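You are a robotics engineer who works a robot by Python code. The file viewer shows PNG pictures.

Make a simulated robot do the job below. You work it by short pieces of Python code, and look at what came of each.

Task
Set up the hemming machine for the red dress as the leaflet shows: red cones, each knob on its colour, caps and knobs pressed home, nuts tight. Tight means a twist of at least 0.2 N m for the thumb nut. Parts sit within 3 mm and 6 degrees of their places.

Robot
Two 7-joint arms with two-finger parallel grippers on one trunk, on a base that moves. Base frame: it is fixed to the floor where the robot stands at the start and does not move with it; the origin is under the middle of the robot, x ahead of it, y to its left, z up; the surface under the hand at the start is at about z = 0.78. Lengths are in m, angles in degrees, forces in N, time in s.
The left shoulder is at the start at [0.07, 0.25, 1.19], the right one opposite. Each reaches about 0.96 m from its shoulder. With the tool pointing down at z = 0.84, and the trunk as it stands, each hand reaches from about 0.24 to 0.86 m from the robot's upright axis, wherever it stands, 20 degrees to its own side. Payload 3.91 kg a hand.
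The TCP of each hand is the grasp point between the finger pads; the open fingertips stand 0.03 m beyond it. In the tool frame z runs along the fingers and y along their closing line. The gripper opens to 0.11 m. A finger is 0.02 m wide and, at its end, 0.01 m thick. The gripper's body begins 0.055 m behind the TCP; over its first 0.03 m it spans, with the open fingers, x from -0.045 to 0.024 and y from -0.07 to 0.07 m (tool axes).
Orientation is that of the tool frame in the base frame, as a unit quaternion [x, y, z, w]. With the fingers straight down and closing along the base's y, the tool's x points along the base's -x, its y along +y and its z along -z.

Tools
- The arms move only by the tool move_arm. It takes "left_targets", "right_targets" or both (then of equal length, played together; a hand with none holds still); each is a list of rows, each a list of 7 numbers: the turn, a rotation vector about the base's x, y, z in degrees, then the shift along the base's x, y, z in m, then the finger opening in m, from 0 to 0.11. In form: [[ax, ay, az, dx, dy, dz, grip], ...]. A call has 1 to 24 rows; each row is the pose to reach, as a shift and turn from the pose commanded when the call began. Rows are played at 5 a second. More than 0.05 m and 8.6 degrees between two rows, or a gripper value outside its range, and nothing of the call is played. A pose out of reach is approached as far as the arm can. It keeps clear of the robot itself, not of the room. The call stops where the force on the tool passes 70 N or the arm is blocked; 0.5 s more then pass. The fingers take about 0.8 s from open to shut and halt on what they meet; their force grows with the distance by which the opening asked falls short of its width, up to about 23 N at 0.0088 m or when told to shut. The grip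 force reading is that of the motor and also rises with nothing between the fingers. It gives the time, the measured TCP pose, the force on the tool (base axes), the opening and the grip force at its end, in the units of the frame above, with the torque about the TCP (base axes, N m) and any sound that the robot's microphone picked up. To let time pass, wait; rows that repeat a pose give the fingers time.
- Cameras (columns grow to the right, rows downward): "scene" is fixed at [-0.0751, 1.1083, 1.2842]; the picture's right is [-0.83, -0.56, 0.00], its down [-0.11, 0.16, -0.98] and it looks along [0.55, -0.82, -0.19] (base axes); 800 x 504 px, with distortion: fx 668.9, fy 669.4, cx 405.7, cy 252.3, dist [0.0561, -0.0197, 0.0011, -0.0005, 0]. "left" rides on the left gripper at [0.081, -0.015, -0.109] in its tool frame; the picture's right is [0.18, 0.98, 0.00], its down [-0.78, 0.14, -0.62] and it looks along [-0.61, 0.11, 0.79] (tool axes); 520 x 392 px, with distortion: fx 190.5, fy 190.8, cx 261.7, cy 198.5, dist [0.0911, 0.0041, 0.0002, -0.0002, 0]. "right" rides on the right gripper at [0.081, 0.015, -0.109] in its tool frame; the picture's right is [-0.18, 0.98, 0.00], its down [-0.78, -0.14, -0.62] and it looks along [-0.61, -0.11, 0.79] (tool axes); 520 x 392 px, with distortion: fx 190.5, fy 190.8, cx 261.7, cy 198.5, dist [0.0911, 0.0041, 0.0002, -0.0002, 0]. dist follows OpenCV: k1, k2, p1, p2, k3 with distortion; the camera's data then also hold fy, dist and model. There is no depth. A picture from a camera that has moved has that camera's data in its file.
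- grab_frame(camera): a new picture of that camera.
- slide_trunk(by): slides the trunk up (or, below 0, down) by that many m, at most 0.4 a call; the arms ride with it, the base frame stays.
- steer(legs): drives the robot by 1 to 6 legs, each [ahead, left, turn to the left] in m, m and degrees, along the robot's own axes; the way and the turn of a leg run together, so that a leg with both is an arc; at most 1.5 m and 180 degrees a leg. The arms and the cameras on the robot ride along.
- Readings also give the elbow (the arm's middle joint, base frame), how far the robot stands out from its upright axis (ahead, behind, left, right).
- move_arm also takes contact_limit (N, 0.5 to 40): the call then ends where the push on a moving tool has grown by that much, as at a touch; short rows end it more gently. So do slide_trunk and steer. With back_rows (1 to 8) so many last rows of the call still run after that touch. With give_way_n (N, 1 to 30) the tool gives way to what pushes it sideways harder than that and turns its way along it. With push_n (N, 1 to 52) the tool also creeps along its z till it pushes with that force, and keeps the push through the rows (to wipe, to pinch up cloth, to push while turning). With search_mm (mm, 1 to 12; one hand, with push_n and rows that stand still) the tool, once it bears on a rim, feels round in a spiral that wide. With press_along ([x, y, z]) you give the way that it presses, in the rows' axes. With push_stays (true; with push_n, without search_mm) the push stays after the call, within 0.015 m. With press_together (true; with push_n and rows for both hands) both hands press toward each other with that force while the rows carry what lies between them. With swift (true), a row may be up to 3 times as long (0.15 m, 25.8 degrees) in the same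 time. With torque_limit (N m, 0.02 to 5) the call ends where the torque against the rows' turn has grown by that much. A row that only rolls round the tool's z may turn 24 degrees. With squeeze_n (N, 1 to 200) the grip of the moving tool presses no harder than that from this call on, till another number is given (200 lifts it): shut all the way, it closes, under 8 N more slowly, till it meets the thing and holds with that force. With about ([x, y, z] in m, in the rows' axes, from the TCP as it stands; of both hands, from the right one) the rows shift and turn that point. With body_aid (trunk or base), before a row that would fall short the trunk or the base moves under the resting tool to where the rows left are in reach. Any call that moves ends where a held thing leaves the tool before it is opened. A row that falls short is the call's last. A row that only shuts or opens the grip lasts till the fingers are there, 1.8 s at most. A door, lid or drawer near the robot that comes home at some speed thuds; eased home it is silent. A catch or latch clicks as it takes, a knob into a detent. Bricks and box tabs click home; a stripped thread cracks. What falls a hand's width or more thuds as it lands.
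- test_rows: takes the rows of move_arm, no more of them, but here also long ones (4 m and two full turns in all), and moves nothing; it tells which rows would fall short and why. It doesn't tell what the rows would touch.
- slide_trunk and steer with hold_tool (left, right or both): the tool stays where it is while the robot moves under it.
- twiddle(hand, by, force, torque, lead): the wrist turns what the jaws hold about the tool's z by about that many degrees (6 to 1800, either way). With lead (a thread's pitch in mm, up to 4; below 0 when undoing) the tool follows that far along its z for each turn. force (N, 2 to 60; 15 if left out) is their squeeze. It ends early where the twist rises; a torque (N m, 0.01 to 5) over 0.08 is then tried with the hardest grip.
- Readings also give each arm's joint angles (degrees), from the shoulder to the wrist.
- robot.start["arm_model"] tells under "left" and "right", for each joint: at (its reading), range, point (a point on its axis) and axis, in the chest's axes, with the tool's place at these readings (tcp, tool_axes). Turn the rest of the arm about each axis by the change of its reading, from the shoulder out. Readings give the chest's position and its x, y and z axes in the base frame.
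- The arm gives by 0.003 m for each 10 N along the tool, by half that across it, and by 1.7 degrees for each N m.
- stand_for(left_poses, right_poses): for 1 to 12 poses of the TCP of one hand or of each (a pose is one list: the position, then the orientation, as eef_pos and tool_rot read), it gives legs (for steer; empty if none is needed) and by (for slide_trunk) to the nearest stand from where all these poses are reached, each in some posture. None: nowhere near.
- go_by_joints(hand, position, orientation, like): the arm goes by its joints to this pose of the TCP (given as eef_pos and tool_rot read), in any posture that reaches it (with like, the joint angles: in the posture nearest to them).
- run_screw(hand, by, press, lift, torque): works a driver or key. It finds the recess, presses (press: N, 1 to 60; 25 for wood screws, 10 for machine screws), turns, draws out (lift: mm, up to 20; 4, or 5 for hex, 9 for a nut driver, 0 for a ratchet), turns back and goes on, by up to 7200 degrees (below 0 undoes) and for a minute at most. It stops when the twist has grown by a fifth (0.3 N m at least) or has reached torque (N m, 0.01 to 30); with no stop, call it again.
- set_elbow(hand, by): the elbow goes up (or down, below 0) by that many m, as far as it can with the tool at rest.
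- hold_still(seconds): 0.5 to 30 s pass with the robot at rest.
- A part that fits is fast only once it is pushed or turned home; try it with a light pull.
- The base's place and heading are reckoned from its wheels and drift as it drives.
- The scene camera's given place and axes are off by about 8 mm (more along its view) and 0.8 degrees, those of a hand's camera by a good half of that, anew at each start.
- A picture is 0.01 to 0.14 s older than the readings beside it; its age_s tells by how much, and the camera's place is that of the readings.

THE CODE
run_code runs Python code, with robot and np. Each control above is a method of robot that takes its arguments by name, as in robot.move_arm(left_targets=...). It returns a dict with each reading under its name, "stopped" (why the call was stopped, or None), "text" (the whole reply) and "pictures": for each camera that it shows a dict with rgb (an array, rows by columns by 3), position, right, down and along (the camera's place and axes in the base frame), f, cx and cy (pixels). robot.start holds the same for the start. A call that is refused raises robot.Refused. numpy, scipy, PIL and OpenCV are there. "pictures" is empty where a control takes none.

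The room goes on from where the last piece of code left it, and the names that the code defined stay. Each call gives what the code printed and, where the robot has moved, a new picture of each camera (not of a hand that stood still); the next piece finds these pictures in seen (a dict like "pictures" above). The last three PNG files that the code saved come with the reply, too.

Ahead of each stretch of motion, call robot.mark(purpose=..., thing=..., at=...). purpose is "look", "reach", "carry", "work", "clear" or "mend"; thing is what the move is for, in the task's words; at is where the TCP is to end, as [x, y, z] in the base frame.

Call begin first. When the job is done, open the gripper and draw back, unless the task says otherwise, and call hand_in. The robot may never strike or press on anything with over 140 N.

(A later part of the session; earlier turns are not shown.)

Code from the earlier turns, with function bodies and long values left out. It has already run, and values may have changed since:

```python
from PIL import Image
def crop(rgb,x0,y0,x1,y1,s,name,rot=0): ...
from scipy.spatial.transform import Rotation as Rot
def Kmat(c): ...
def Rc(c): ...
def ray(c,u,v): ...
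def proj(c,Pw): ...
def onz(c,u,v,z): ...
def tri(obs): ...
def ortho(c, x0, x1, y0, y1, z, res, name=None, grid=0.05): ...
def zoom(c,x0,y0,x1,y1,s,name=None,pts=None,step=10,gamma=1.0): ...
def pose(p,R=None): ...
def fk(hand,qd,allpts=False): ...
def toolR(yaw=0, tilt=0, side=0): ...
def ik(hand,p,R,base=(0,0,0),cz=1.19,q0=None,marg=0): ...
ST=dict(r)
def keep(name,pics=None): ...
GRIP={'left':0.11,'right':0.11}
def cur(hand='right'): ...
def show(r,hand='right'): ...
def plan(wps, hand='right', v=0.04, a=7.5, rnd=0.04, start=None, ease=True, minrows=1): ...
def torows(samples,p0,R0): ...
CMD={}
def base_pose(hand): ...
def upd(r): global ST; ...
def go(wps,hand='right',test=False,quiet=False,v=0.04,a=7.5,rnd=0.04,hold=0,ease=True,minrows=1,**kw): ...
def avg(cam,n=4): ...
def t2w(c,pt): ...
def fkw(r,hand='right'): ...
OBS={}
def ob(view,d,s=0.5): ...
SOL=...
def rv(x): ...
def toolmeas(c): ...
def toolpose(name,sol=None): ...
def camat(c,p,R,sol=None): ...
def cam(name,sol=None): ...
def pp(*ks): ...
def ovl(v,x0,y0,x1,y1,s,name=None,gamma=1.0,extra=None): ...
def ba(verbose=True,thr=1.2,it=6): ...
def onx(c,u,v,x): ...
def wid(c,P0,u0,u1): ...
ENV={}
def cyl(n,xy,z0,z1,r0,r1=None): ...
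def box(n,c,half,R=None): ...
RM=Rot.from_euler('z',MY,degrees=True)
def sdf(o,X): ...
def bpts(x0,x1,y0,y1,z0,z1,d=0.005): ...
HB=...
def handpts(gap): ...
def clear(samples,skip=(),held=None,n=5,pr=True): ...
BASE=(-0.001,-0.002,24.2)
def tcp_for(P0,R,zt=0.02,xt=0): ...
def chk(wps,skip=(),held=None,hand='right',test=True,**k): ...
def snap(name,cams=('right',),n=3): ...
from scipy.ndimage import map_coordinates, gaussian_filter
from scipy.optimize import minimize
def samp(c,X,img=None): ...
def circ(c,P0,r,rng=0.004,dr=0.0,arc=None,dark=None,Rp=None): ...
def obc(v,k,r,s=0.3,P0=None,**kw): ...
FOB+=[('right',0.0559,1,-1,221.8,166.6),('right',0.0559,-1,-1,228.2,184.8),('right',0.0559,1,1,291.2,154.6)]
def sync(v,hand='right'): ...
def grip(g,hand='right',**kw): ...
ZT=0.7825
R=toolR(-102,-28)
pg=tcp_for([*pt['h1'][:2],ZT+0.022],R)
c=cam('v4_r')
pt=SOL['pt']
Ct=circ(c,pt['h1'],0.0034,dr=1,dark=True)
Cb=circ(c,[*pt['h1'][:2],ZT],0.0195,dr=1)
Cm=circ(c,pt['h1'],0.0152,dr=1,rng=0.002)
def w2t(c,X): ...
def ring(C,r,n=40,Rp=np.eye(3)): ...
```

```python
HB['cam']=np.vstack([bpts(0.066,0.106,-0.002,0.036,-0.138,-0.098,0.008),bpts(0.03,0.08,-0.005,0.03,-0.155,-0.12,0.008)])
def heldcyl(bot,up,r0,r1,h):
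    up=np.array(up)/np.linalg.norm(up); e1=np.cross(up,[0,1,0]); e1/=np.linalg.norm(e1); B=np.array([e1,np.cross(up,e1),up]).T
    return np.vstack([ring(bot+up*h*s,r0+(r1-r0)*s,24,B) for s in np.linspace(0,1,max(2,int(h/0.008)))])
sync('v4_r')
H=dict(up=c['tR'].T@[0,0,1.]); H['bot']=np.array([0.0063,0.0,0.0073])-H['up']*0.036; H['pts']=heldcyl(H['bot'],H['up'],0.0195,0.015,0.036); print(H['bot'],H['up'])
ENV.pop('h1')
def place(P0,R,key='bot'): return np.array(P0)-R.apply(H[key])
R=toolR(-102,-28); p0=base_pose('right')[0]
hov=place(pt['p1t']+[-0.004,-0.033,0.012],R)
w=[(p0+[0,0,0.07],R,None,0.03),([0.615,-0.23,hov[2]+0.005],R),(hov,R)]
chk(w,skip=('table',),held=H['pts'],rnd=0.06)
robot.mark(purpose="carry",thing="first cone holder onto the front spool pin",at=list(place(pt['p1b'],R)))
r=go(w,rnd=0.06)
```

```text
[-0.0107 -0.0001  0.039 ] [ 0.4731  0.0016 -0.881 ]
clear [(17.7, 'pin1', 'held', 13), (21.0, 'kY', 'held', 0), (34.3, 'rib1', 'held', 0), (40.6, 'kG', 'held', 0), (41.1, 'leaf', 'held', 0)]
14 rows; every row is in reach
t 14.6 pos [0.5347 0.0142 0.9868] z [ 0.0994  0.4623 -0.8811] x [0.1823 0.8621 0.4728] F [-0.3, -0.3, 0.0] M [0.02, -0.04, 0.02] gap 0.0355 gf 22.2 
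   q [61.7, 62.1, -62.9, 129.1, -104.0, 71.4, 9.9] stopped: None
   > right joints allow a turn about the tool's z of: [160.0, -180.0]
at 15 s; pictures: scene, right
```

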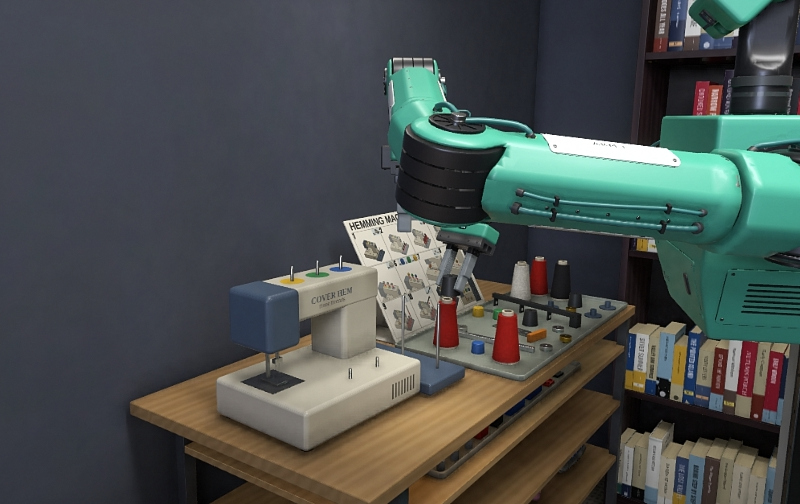

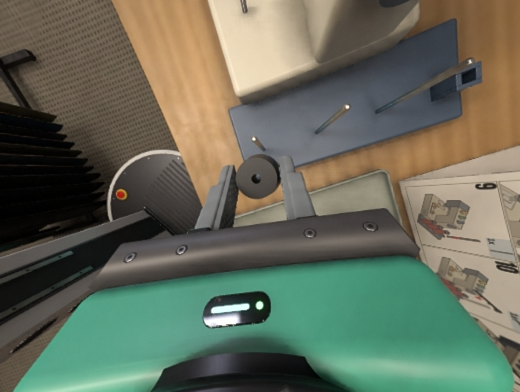

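```python
snap('v5',('right','scene','left'))
c=cam('v5_r')
def held_w(c,key='bot'): return c['tp']+c['tR']@H[key]
ex=np.vstack([ring(held_w(c),0.0195),ring(held_w(c)+[0,0,0.036],0.0034,12)])
ovl('v5_r',220,110,310,210,11,'a.png',gamma=0.8,extra=ex)
ovl('v5_r',300,30,500,150,7,'b.png',gamma=0.8)
a=ovl('v5_s',420,260,475,320,12,None,gamma=0.7,extra=ex); b=ovl('v5_l',70,30,160,90,12,None,gamma=0.7,extra=ex); Image.fromarray(np.hstack([a,b])).save('c.png')
```

```text
at 15 s; pictures: a.png, b.png, c.png
```

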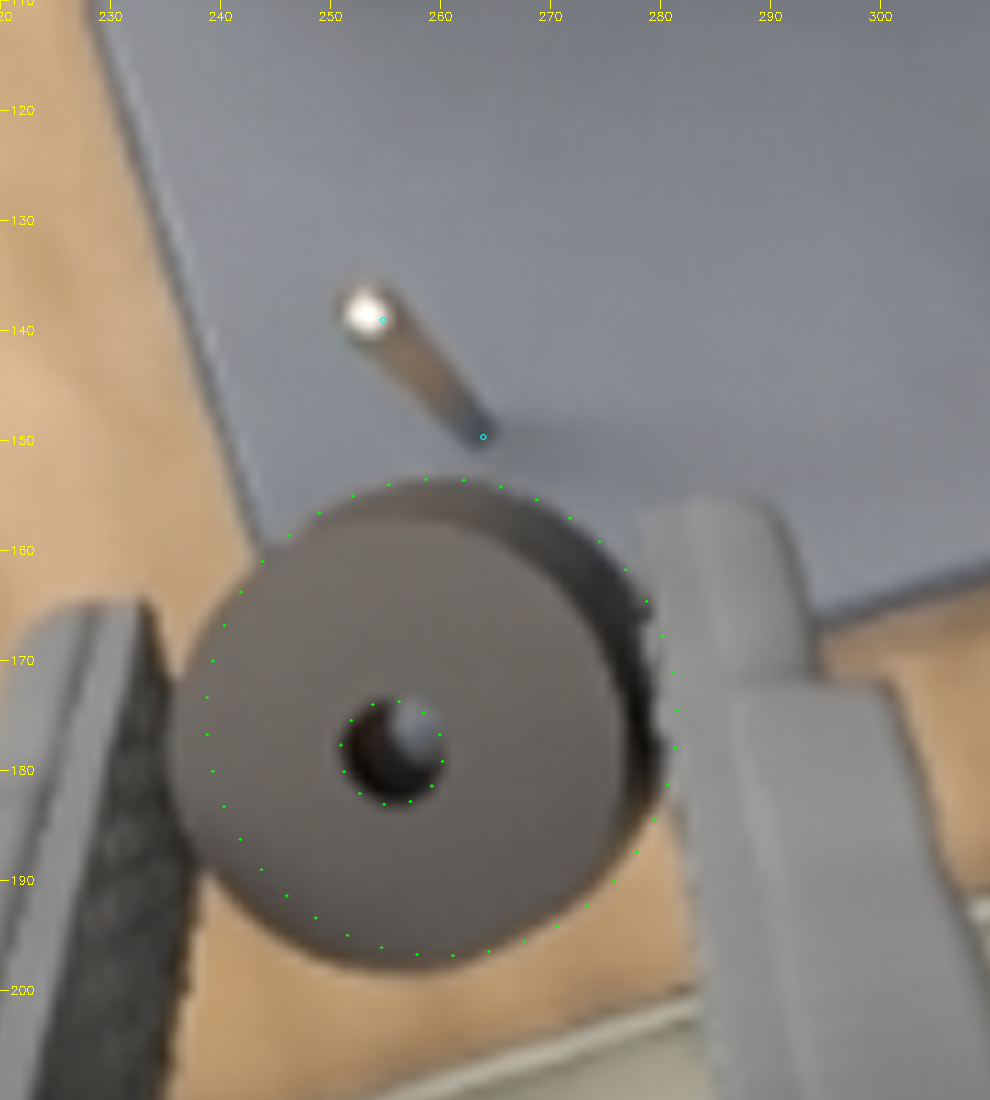

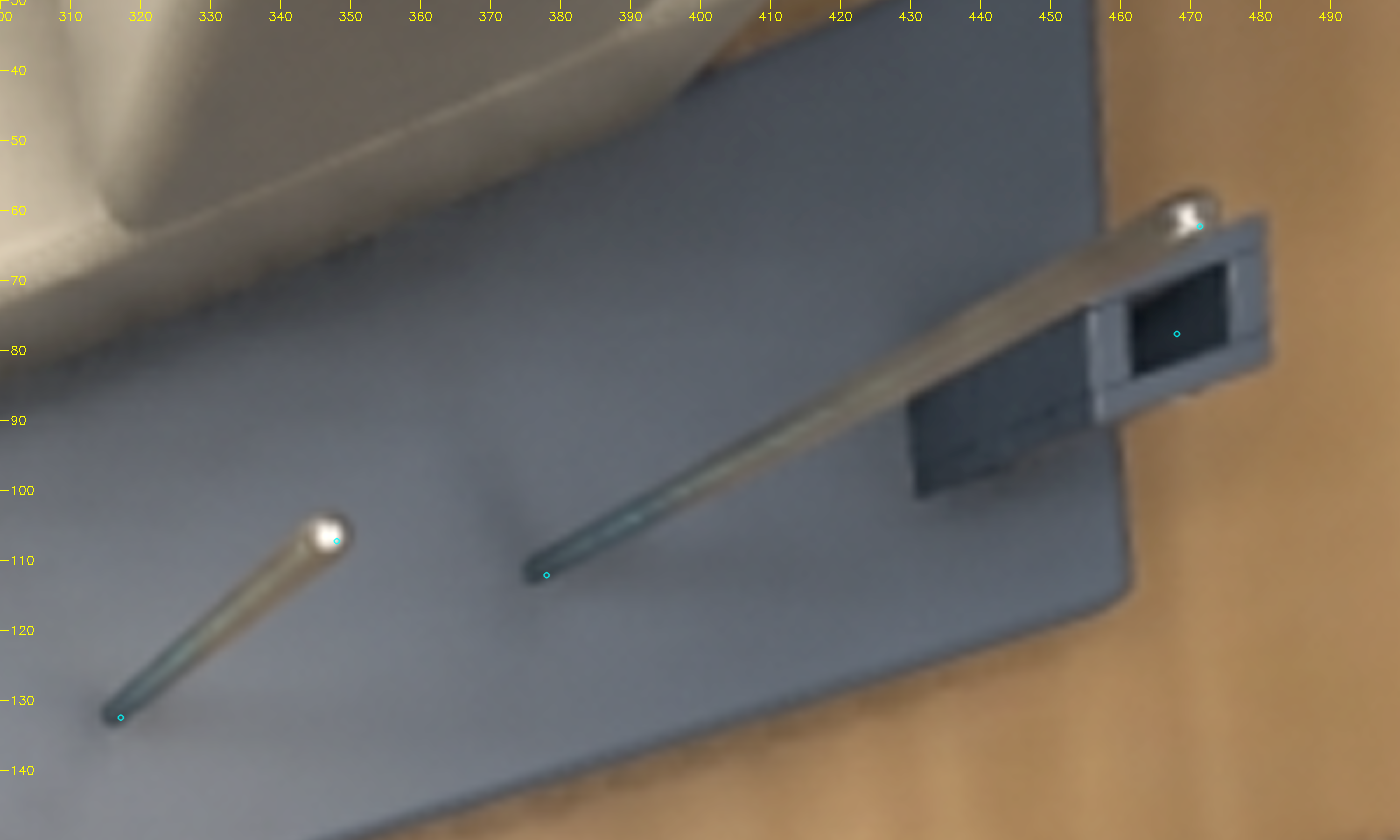

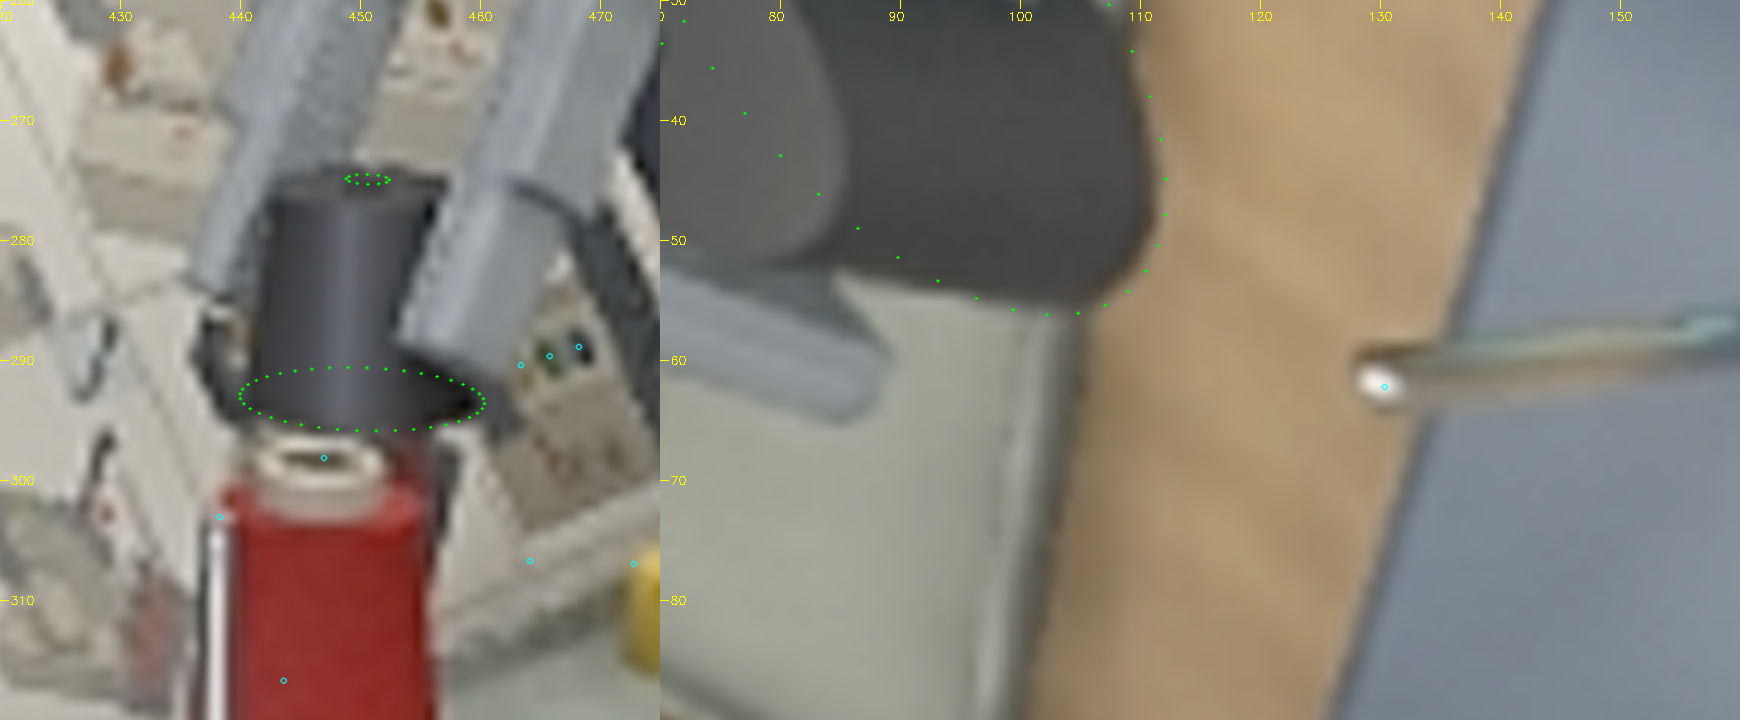

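```python
ob('v5_r',dict(p1t=(253.3,138.6,0.25),p1b=(263.4,149.3),p2t=(346.9,106.4,0.3),p2b=(316.5,131.9),p3t=(469.7,61.0),p3b=(376.9,111.4),sock=(468.3,75.8)))
ba(); pt=SOL['pt']; pp('p1t','p2t','p3t','p1b'); c=cam('v5_r')
hb=held_w(c); print('holder bottom',hb,proj(c,hb),'alt',onz(c,259.3,175.5,hb[2]))
pin=onz(c,253.3,138.6,pt['p1t'][2]); print('pin',pin)
hb=(hb+onz(c,259.3,175.5,hb[2]))/2; H['bot']=w2t(c,hb); print(H['bot'])
sync('v5_r'); p0,R=base_pose('right')
up=R.apply(H['up']); print('up',up)
tgt=place(pin+[0,0,0.005],R)
r=go([(tgt+[0,0,0.004],R),(tgt,R)],v=0.015,rnd=0.005)
r=go([(tgt+[0,0,-0.018],R)],v=0.003,ease=False,contact_limit=4)
```

```text
right [-3.1  2.1 -1.8] [-0.3   0.04  0.01] sd [0.5 0.3 0.5] [0.08 0.1  0.1 ]
left [ 3.7 -1.7 -4.9] [0.07 0.05 0.06] sd [1.3 1.2 1.1] [0.11 0.14 0.14]
scene [ 6.   5.4 -4.9] [ 0.16  0.93 -0.76] sd [3.7 3.4 3.2] [0.09 0.19 0.12]
drift [ 0.0012 -0.0003 -0.0094] w [0.0089] fing [[0.5, -0.3], [0.0, -0.6], [-0.5, 0.5], [0.8, 1.5], [0.3, -0.3], [0.1, -0.6], [-1.2, 0.3]]
v0_l rms 0.21 []
v0_r rms 0.24 []
v0_s rms 0.21 []
v1_r rms 0.23 []
v2_l rms 0.24 []
v2_r rms 0.11 []
v3_r rms 0.21 []
v4_r rms 0.21 []
v5_r rms 0.12 []
p1t [0.5424 0.0568 0.9343] [0.5 0.6 1. ]
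p2t [0.6272 0.0501 0.9343] [0.6 0.6 1. ]
p3t [0.7119 0.0431 0.9342] [0.8 0.6 1. ]
p1b [0.5425 0.0568 0.8065] [0.6 0.6 1.2]
holder bottom [0.5369 0.0227 0.9469] [[259.8562 175.6855]] alt [0.5364 0.0231 0.9469]
pin [0.5423 0.0568 0.9343]
[-0.0106 -0.0003  0.0391]
up [-0.0001  0.0001  1.    ]
t 16.0 pos [0.5405 0.047  0.9805] z [ 0.0998  0.4625 -0.881 ] x [0.1837 0.8616 0.4731] F [-0.7, 0.2, -0.4] M [-0.02, -0.01, -0.02] gap 0.0355 gf 22.7 
   q [62.2, 56.2, -64.1, 125.9, -106.8, 72.9, 11.8] stopped: None
   > right joints allow a turn about the tool's z of: [180.0, -180.0]
t 17.8 pos [0.5421 0.0487 0.9612] z [ 0.0998  0.4625 -0.881 ] x [0.1837 0.8616 0.4731] F [0.7, 0.4, -0.4] M [0.01, -0.01, -0.02] gap 0.0355 gf 23.0 
   q [60.3, 56.1, -65.0, 125.3, -109.0, 71.2, 11.3] stopped: None
   > right joints allow a turn about the tool's z of: [180.0, -180.0]
at 18 s; pictures: scene, right
```

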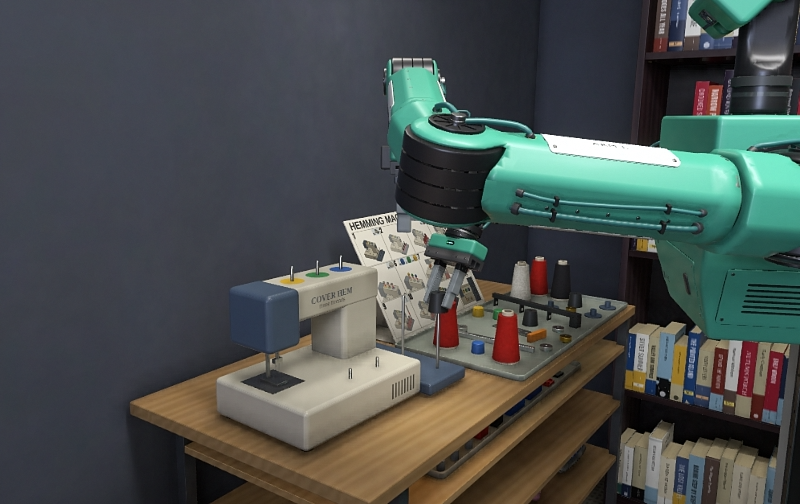

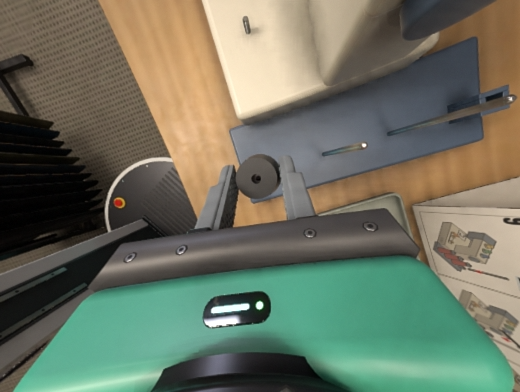

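```python
seat=place([*pin[:2],pt['p1b'][2]],R)
clear([(seat,R,0.05)],skip=('stand','table'))
r=go([(seat+[0,0,-0.003],R)],v=0.006,ease=False,contact_limit=6)
print(seat)
```

```text
clear [(12.1, 'pin1', 'body', 0), (36.3, 'pin2', 'body', 0), (55.6, 'bed', 'fing', 0), (59.6, 'arm', 'cam', 0), (62.6, 'wheel', 'cam', 0)]
t 23.3 pos [0.5406 0.0486 0.8471] z [ 0.1011  0.4611 -0.8816] x [0.1835 0.8623 0.472 ] F [-0.1, 0.6, 0.6] M [-0.03, -0.05, 0.0] gap 0.0355 gf 22.9 
   q [50.4, 54.8, -71.1, 119.7, -120.6, 60.4, 9.0] stopped: stopped in row 20 (right hand): the force on the tool changed by as much as was asked; the commanded pose now lies on the row's line, as far along as the tool got
   > right joints allow a turn about the tool's z of: [220.0, -190.0]
   > stopped in row 20 (right hand): the force on the tool changed by as much as was asked; the commanded pose now lies on the row's line, as far along as the tool got
[0.5407 0.0479 0.846 ]
at 23 s; pictures: scene, right
```

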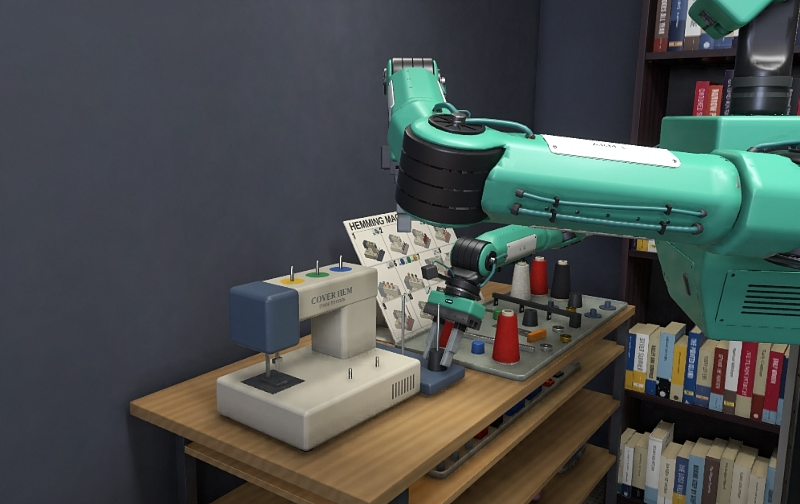

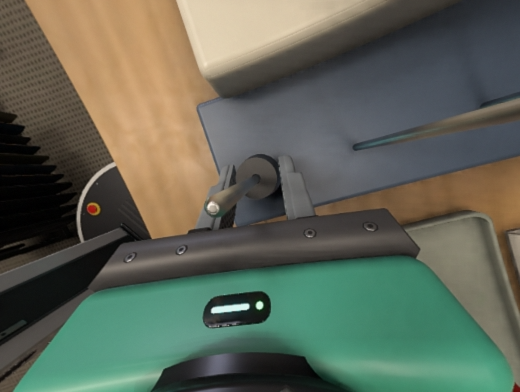

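```python
snap('v6',('right',))
cyl('H1',pt['p1b'],0.8065,0.8425,0.0195,0.015)
p0,R0=base_pose('right')
robot.mark(purpose="clear",thing="first cone holder",at=list(p0+[-0.008,-0.04,0.1]))
grip(0.054)
R=toolR(-115,-28); pg=tcp_for([*pt['h2'][:2],ZT+0.022],R)
w=[(p0+[-0.006,-0.028,0.075],R0,0.054,0.035),([0.53,-0.06,0.97],R0),([0.53,-0.22,0.96],R),(pg+[0,0,0.075],R),(pg,R,0.054,0.025)]
chk(w,skip=('table','stand'))
```

```text
t 24.5 pos [0.5402 0.0473 0.8455] z [ 0.0934  0.4594 -0.8833] x [0.1884 0.863  0.4688] F [0.3, -0.5, 0.4] M [-0.01, -0.02, -0.01] gap 0.0536 gf 0.0 
   q [50.4, 54.7, -71.1, 119.5, -120.1, 60.6, 8.9] stopped: None
   > right joints allow a turn about the tool's z of: [220.0, -190.0]
clear [(8.1, 'h2', 'fing', 17), (10.8, 'H1', 'fing', 0), (18.1, 'pin1', 'body', 0), (24.0, 'd3', 'fing', 17), (27.6, 'bar', 'fing', 17)]
18 rows; every row is in reach
at 25 s; pictures: scene, right
```

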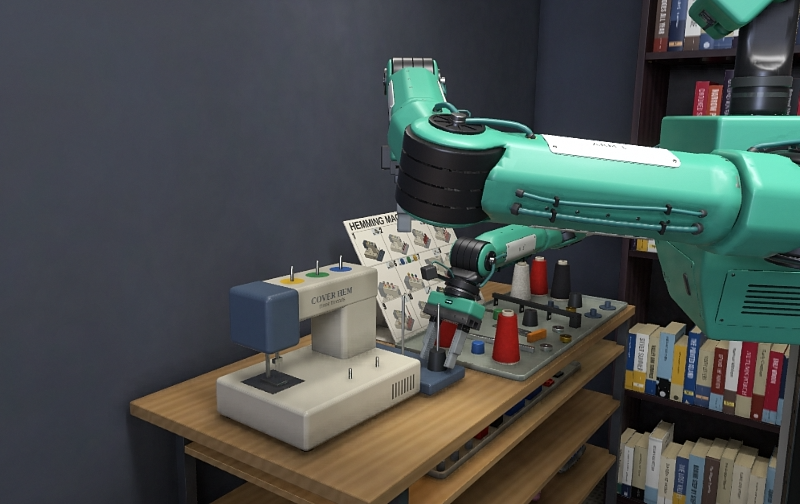

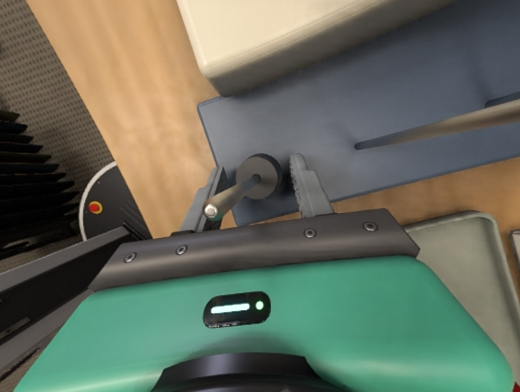

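```python
snap('v7',('right',),1); sync('v7_r')
robot.mark(purpose="reach",thing="second cone holder",at=list(pg))
r=go(w,rnd=0.05)
r=grip(0.02)
```

```text
t 28.7 pos [ 0.5294 -0.3874  0.8221] z [ 0.1995  0.4293 -0.8809] x [0.3685 0.8001 0.4733] F [0.1, -0.6, 0.4] M [-0.02, 0.01, -0.01] gap 0.0536 gf 0.0 
   q [53.7, 107.5, -97.9, 112.0, -61.1, 27.1, -64.0] stopped: None
   > right joints allow a turn about the tool's z of: [340.0, -110.0]
t 29.2 pos [ 0.5318 -0.3856  0.8238] z [ 0.1995  0.4293 -0.8809] x [0.3685 0.8001 0.4733] F [0.1, 0.3, 0.6] M [0.01, -0.08, -0.01] gap 0.0345 gf 23.2 
   q [53.7, 107.5, -97.7, 112.0, -61.1, 27.3, -63.9] stopped: None
   > right joints allow a turn about the tool's z of: [340.0, -110.0]
at 29 s; pictures: scene, right
```

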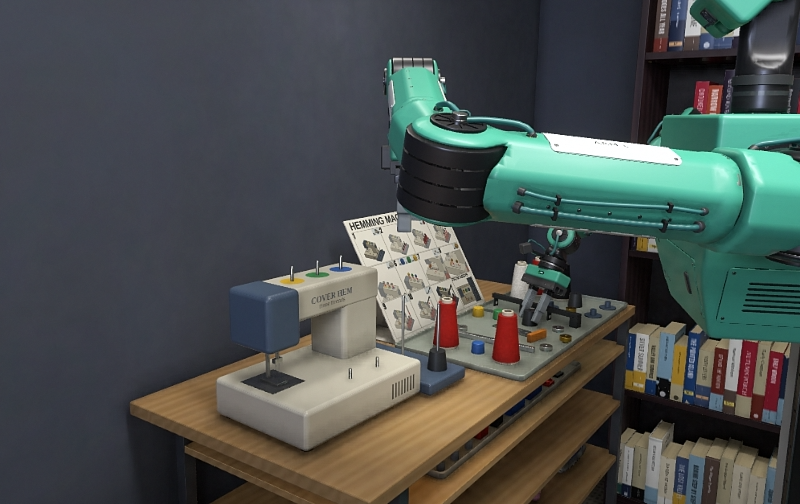

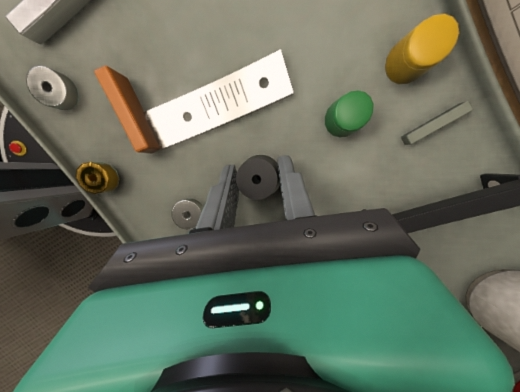

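```python
snap('v8',('right',))
SIGV=np.r_[[0.0008]*3,[0.0012]*3]
obc('v8_r','g1',0.0034,dark=True); obc('v8_r','g2',0.0034,dark=True); obc('v8_r','d3',0.0138); obc('v8_r','d2',0.0036,dark=True,s=0.5)
ba(False); pt=SOL['pt']; c=cam('v8_r')
Ct=circ(c,pt['h2'],0.0034,dr=1,dark=True); print(Ct,w2t(c,Ct[0]),c['tp'])
def hold_holder(c,Ct):
    global H
    H=dict(up=c['tR'].T@[0,0,1.]); H['top']=(Ct-c['tp'])@c['tR']; H['bot']=H['top']-H['up']*0.036; H['pts']=heldcyl(H['bot'],H['up'],0.0195,0.015,0.036); print(H['bot'],H['up'])
hold_holder(c,Ct[0]); ENV.pop('h2'); sync('v8_r')
ovl('v8_r',0,0,520,260,3,'a.png',gamma=0.8)
p0,R=base_pose('right')
hov=place(pt['p2t']+[-0.010,-0.031,0.012],R)
w=[(p0+[0,0,0.07],R,None,0.03),([0.56,-0.25,hov[2]+0.005],R),(hov,R)]
chk(w,skip=('table',),held=H['pts'],rnd=0.06)
robot.mark(purpose="carry",thing="second cone holder onto the middle spool pin",at=list(place(pt['p2b'],R)))
r=go(w,rnd=0.06)
snap('v9',('right',)); c=cam('v9_r')
ex=np.vstack([ring(held_w(c),0.0195),ring(held_w(c)+[0,0,0.036],0.0034,12),ring(held_w(c),0.0034,12)])
ovl('v9_r',220,110,310,210,11,'b.png',gamma=0.8,extra=ex); ovl('v9_r',100,0,420,200,4,'c.png',gamma=0.8)
```

```text
v8_r g1 [ 0.5113 -0.3021  0.7866] r 3.4 sc 9.9 [186.9 116.3]
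v8_r g2 [ 0.5792 -0.3183  0.7866] r 3.4 sc 10.7 [263.4  82.2]
v8_r d3 [ 0.4586 -0.3693  0.7906] r 13.8 sc 6.2 [185.7 214.3]
v8_r d2 [ 0.4337 -0.2284  0.7906] r 3.6 sc 11.2 [46.3 86.3]
(array([ 0.5355, -0.3787,  0.8182]), np.float64(0.0034207821461673463), np.float64(6.134523718986677)) [0.0051 0.0001 0.0084] [ 0.5319 -0.3863  0.8232]
[-0.0119  0.0001  0.0402] [ 0.4731  0.0013 -0.881 ]
clear [(17.1, 'pin2', 'held', 14), (38.7, 'bar', 'fing', 0), (41.7, 'd3', 'held', 0), (45.8, 'kG', 'fing', 0), (59.1, 'cB', 'held', 10)]
15 rows; every row is in reach
t 32.7 pos [0.6141 0.0127 0.9858] z [ 0.1979  0.4284 -0.8817] x [0.369  0.8007 0.4719] F [1.2, 0.3, -0.6] M [0.06, 0.01, -0.03] gap 0.0345 gf 23.0 
   q [60.6, 58.9, -59.0, 118.9, -107.6, 74.2, 14.1] stopped: None
   > right joints allow a turn about the tool's z of: [160.0, -190.0]
at 33 s; pictures: scene, right, a.png, b.png, c.png
```

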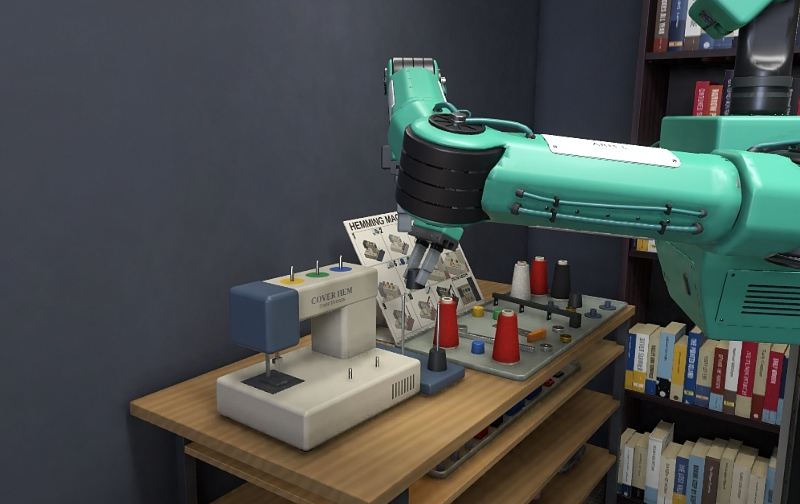

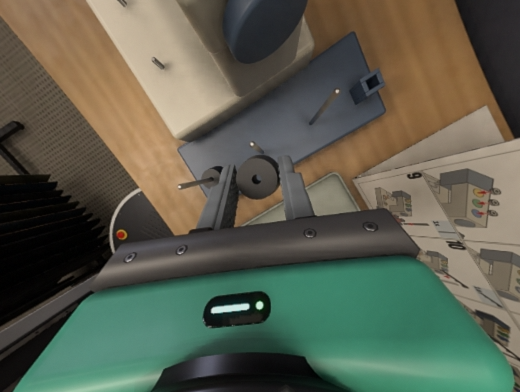

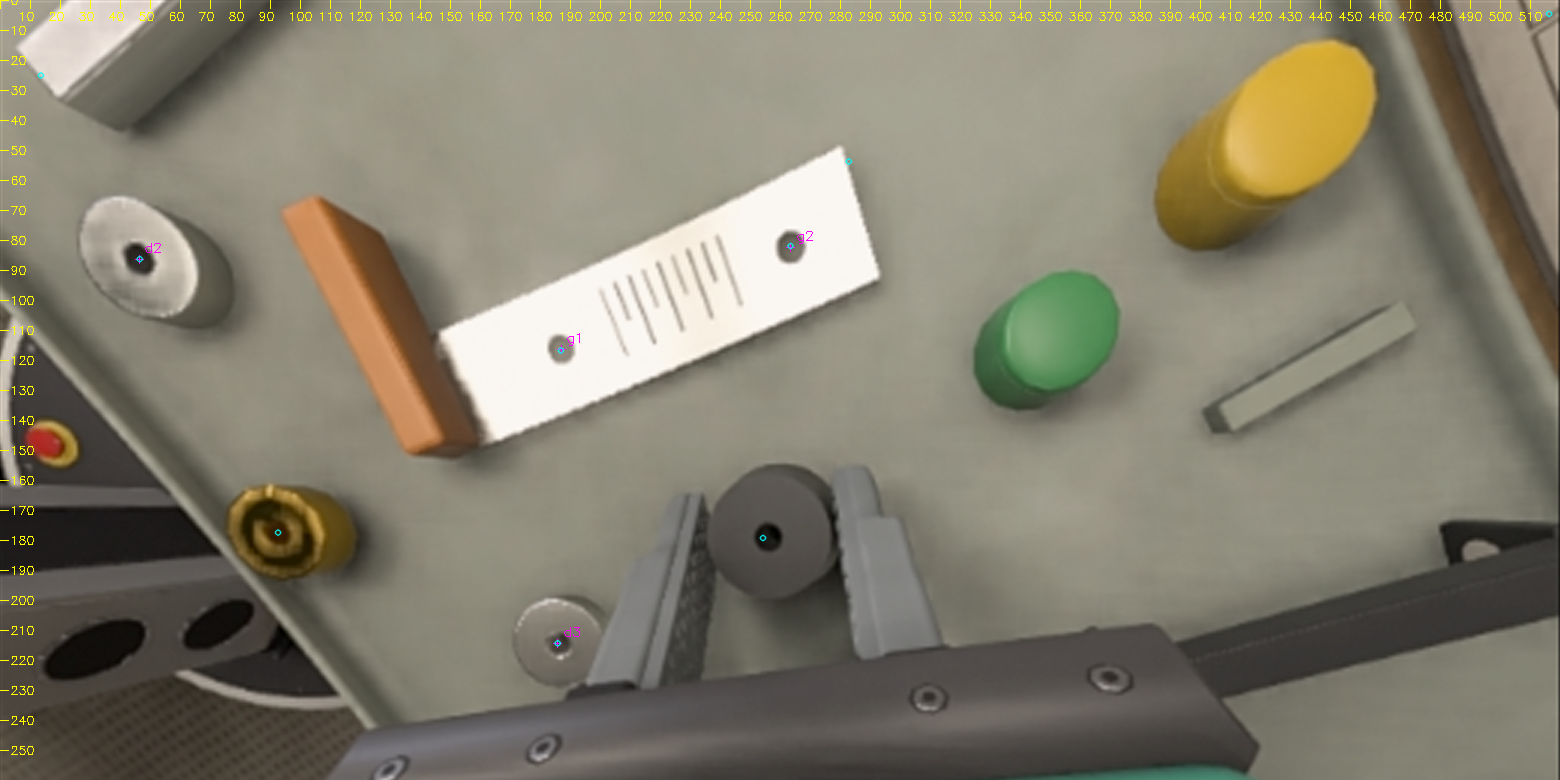

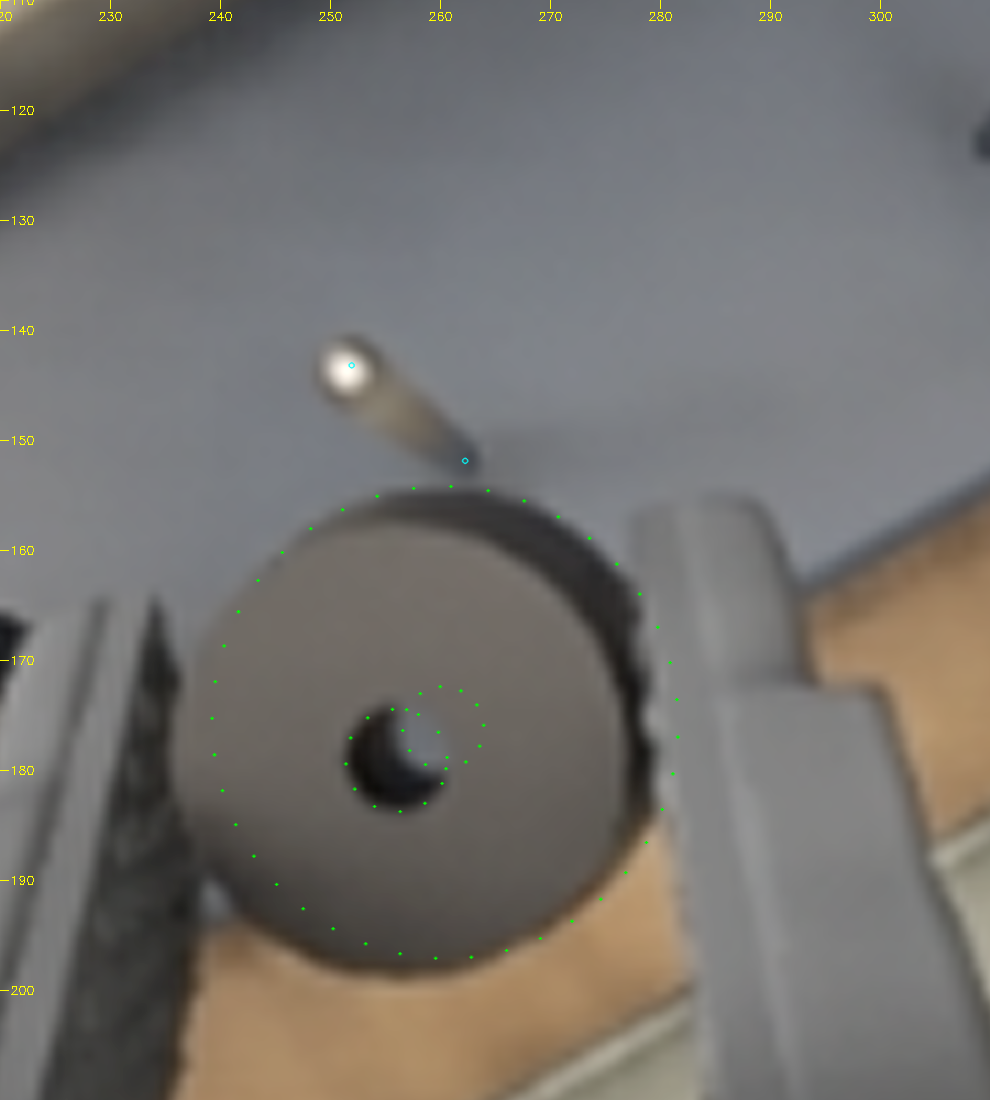

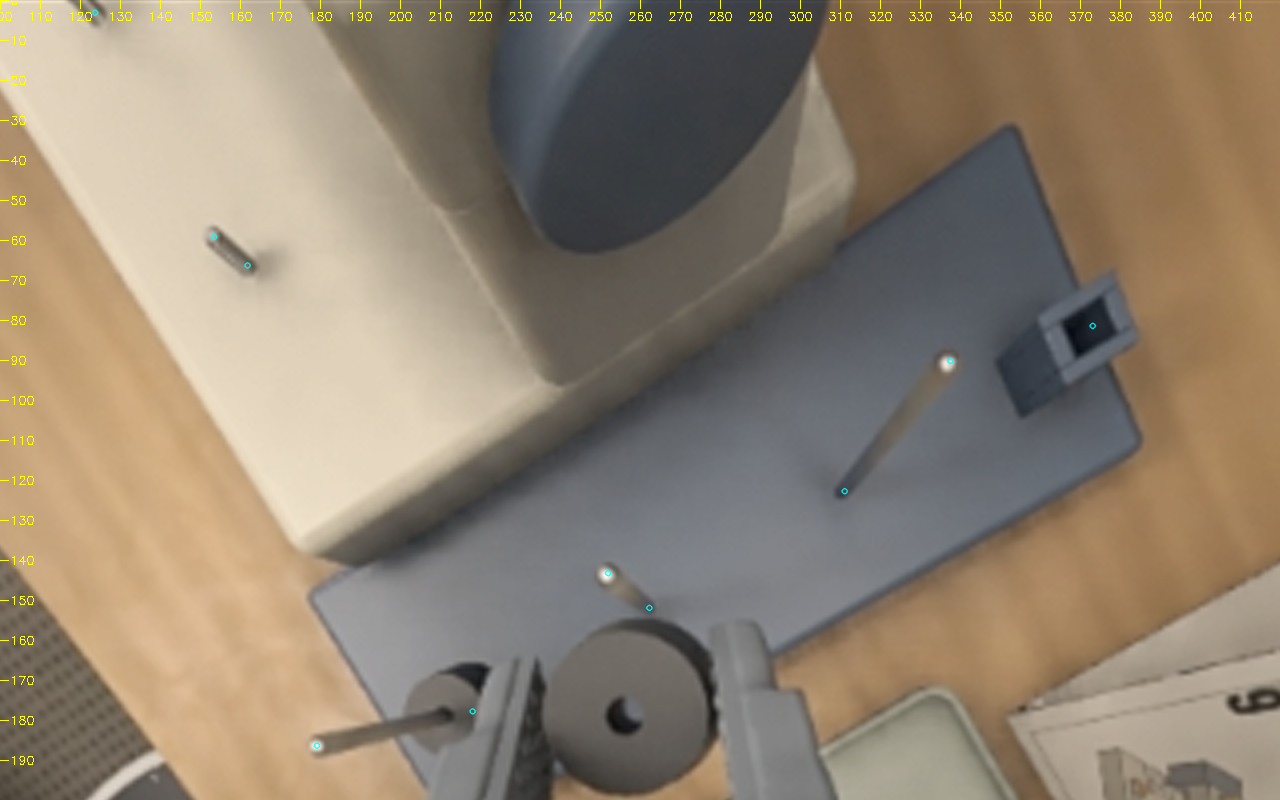

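```python
ob('v9_r',dict(p2t=(251.5,143.6,0.25),p2b=(262,151.9),p3t=(336.8,90.6,0.3),p3b=(310.5,123),p1t=(179,186.3),sock=(372.3,81.5),s1t=(153.2,58.7),s1b=(162.3,66.8)))
ba(False); pt=SOL['pt']; pp('p2t','p3t','s1t'); c=cam('v9_r')
Bw=RM.as_matrix()@np.array([[1,0,0],[0,0,1],[0,1,0]]).T
ovl('v9_r',180,0,340,110,6,'a.png',gamma=0.7,extra=ring([0.682,0.098,0.962],0.036,40,Bw))
def seat_on(v,pinuv,botuv,ztop,zseat,lim=5,fast=0.016,skip=('stand','table')):
    c=cam(v); hb=held_w(c)
    if botuv is not None: hb=(hb+onz(c,*botuv,hb[2]))/2; H['bot']=(hb-c['tp'])@c['tR']
    pin=onz(c,*pinuv,ztop); print('pin',pin,'held',hb)
    sync(v); p0,R=base_pose('right'); tgt=place(pin+[0,0,0.005],R); seat=place([*pin[:2],zseat],R)
    o=clear([(seat+[0,0,z],R,0.05) for z in np.arange(0,0.13,0.02)],skip=skip); assert o[0][0]>3
    go([(tgt+[0,0,0.004],R),(tgt,R)],v=0.015,rnd=0.005,quiet=True)
    r=go([(tgt+[0,0,-0.016],R)],v=0.004,ease=False,contact_limit=4)
    if r['stopped']: return r
    r=go([(seat+[0,0,0.008],R)],v=fast)
    if r['stopped'] or np.linalg.norm(r['right_ft_force'])>8: return r
    r=go([(seat+[0,0,-0.004],R)],v=0.003,ease=False,contact_limit=lim); print('seat',seat); return r
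r=seat_on('v9_r',(251.5,143.6),(259.6,176.3),pt['p2t'][2],pt['p2b'][2])
```

```text
p2t [0.6271 0.0501 0.9342] [0.5 0.6 1. ]
p3t [0.7116 0.0431 0.9342] [0.7 0.6 0.9]
s1t [0.5797 0.204  0.8642] [0.7 0.9 1.1]
pin [0.627  0.05   0.9342] held [0.6178 0.0202 0.946 ]
clear [(11.4, 'pin2', 'body', 0), (15.5, 'wheel', 'cam', 0), (19.9, 'pin1', 'body', 0), (25.1, 'H1', 'fing', 0), (31.5, 'arm', 'cam', 0)]
t 35.1 pos [0.6231 0.0418 0.9633] z [ 0.1979  0.4284 -0.8817] x [0.369  0.8007 0.4719] F [-0.2, 0.5, 0.1] M [-0.04, -0.01, 0.04] gap 0.0345 gf 22.8 
   q [59.7, 54.2, -60.8, 115.3, -111.3, 73.3, 14.6] stopped: None
   > right joints allow a turn about the tool's z of: [190.0, -190.0]
t 37.1 pos [0.6237 0.0427 0.8539] z [ 0.1979  0.4284 -0.8817] x [0.369  0.8007 0.4719] F [1.1, -1.1, -0.2] M [0.02, -0.07, -0.05] gap 0.0344 gf 23.5 
   q [51.3, 52.9, -66.2, 110.5, -120.3, 62.4, 13.3] stopped: None
   > right joints allow a turn about the tool's z of: [210.0, -200.0]
t 38.8 pos [0.6231 0.042  0.8468] z [ 0.2006  0.4277 -0.8814] x [0.3683 0.8007 0.4724] F [2.1, 1.0, 0.1] M [0.06, -0.06, 0.0] gap 0.0344 gf 22.6 
   q [50.6, 52.8, -66.4, 110.0, -120.9, 61.6, 13.1] stopped: stopped in row 5 (right hand): the force on the tool changed by as much as was asked; the commanded pose now lies on the row's line, as far along as the tool got
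   > right joints allow a turn about the tool's z of: [210.0, -200.0]
   > stopped in row 5 (right hand): the force on the tool changed by as much as was asked; the commanded pose now lies on the row's line, as far along as the tool got
seat [0.6237 0.0423 0.8476]
at 39 s; pictures: scene, right, a.png
```

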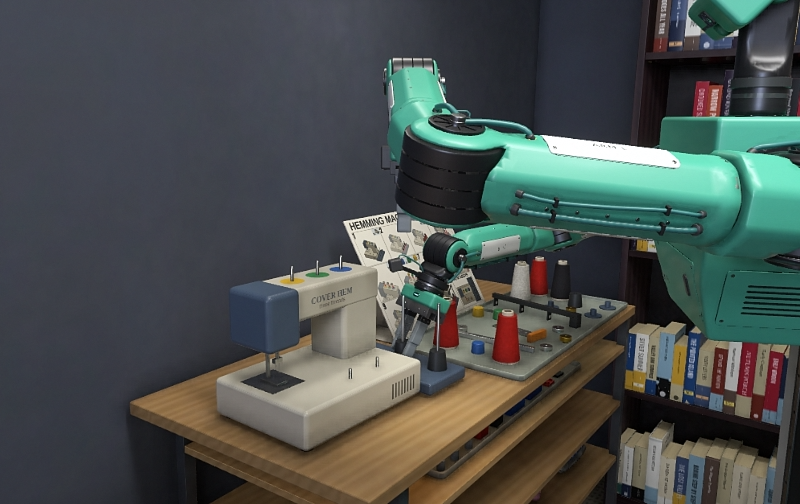

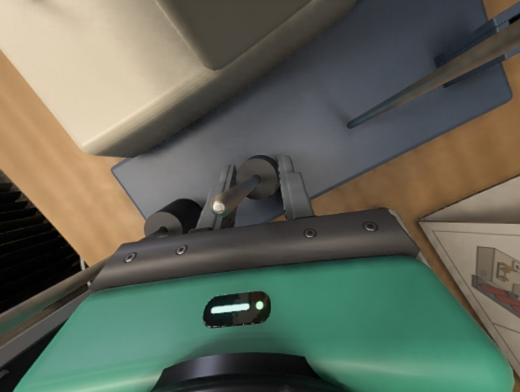

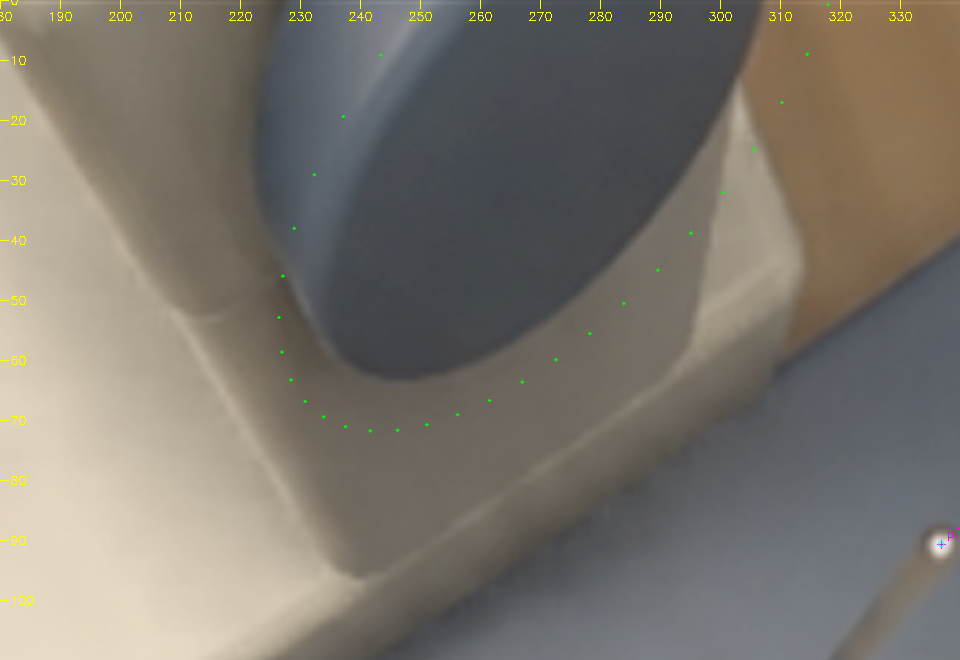

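```python
cyl('H2',pt['p2b'],0.8065,0.8425,0.0195,0.015)
pp('h3','cK','cap1','cap2','cap3','nut2')
for n in('cK',): cyl(n,pt[n],ZT,0.8905,0.0285,0.0185)
for i in'123': cyl('cap'+i,pt['cap'+i],ZT,0.787,0.0225); cyl('caph'+i,pt['cap'+i],ZT,0.800,0.0085)
cyl('nut2',pt['nut2'],ZT,0.797,0.0135); cyl('h3',pt['h3'],ZT,0.8185,0.0195,0.015)
for yw in(-155,-165,-175,-185):
    R=toolR(yw,-28); p=tcp_for([*pt['h3'][:2],ZT+0.022],R); qq,e=ik('right',p,R,BASE,marg=1,q0=ST['right_joint angles'])
    print(yw,np.round(qq),round(e,1),clear([(p+[0,0,z],R,0.054) for z in(0,.02,.04,.06,.08)],skip=('h3','table'),n=3,pr=False))
p0,R0=base_pose('right'); GRIP['right']=0.054
R=toolR(-172,-28); pg=tcp_for([*pt['h3'][:2],ZT+0.022],R)
w=[(p0+[-0.012,-0.026,0.075],R0,0.054,0.035),([0.59,-0.06,0.975],R0),([0.51,-0.45,0.96],toolR(-160,-28)),(pg+[-0.008,0.006,0.085],R),(pg,R,0.054,0.025)]
chk(w,skip=('table','stand'),rnd=0.05)
```

```text
h3 [ 0.4999 -0.6022  0.8181] [1.3 1.7 1.2]
cK [ 0.5573 -0.6485  0.8903] [1.5 1.8 1. ]
cap1 [ 0.5463 -0.5462  0.7997] [1.4 1.7 1.5]
cap2 [ 0.4305 -0.5412  0.7996] [1.2 1.6 1.5]
cap3 [ 0.4219 -0.6358  0.7997] [1.3 1.9 1.5]
nut2 [ 0.4852 -0.5287  0.7965] [1.2 1.5 1.1]
-155 [  14.  114.  -92.   97. -138.  -23.   49.] 0.0 [(8.2, 'cK', 'fing', 0), (22.9, 'nut2', 'fing', 0), (32.9, 'cap1', 'fing', 0)]
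-165 [  18.  115.  -94.  100. -129.  -17.   48.] 0.0 [(11.0, 'cK', 'fing', 0), (24.3, 'nut2', 'fing', 0), (27.4, 'cap1', 'fing', 0)]
-175 [  26.  115.  -97.  103. -117.   -9.   42.] 0.0 [(15.6, 'cK', 'fing', 0), (22.5, 'cap1', 'fing', 0), (22.8, 'nut2', 'fing', 0)]
-185 [  57.  119. -112.  106. -109.   11.   32.] 0.0 [(19.1, 'cap1', 'fing', 0), (20.6, 'nut2', 'fing', 0), (21.5, 'cK', 'fing', 0)]
clear [(8.8, 'h3', 'fing', 23), (11.0, 'H2', 'fing', 0), (14.1, 'cK', 'fing', 23), (18.0, 'pin2', 'body', 0), (19.4, 'pin1', 'body', 0)]
24 rows; every row is in reach
at 39 s; pictures: scene
```

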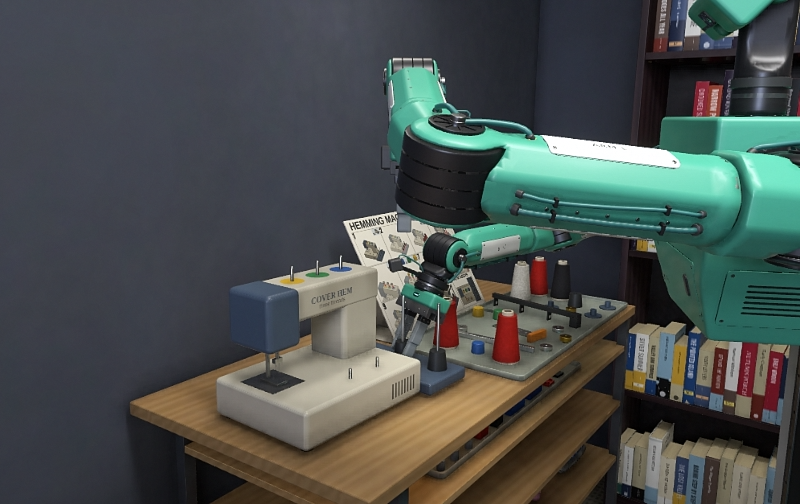

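```python
robot.mark(purpose="clear",thing="second cone holder",at=list(w[0][0]))
grip(0.054)
snap('v10',('right',),1); sync('v10_r')
R=toolR(-167,-28); pg=tcp_for([*pt['h3'][:2],ZT+0.022],R)
w=[(p0+[-0.012,-0.026,0.075],R0,0.054,0.035),([0.59,-0.06,0.975],R0),([0.51,-0.47,0.96],toolR(-158,-28)),(pg+[-0.004,0.004,0.05],R)]
chk(w,skip=('table','stand'),rnd=0.06,test=False)
robot.mark(purpose="reach",thing="third cone holder",at=list(pg))
r=go(w,rnd=0.06)
snap('v11',('right',)); ovl('v11_r',0,0,520,260,3,'a.png',gamma=0.7)
```

```text
t 39.4 pos [0.6228 0.0418 0.8465] z [ 0.1995  0.4293 -0.8809] x [0.3685 0.8001 0.4733] F [-0.2, -0.2, -0.2] M [-0.01, 0.01, -0.03] gap 0.0545 gf 0.1 
   q [50.5, 52.8, -66.4, 110.0, -120.9, 61.6, 13.1] stopped: None
   > right joints allow a turn about the tool's z of: [210.0, -200.0]
clear [(10.3, 'H2', 'fing', 0), (18.1, 'pin2', 'body', 0), (19.0, 'pin1', 'body', 0), (21.6, 'cK', 'fing', 20), (22.3, 'wheel', 'cam', 0)]
t 44.1 pos [ 0.4882 -0.6023  0.8746] z [ 0.4528  0.1063 -0.8852] x [0.8626 0.1988 0.4651] F [-0.4, 0.1, 0.1] M [-0.03, 0.02, -0.05] gap 0.0545 gf 0.1 
   q [66.2, 127.5, -107.5, 104.5, -65.1, 25.5, -31.1] stopped: None
   > right joints allow a turn about the tool's z of: [310.0, -150.0]
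at 44 s; pictures: scene, right, a.png
```

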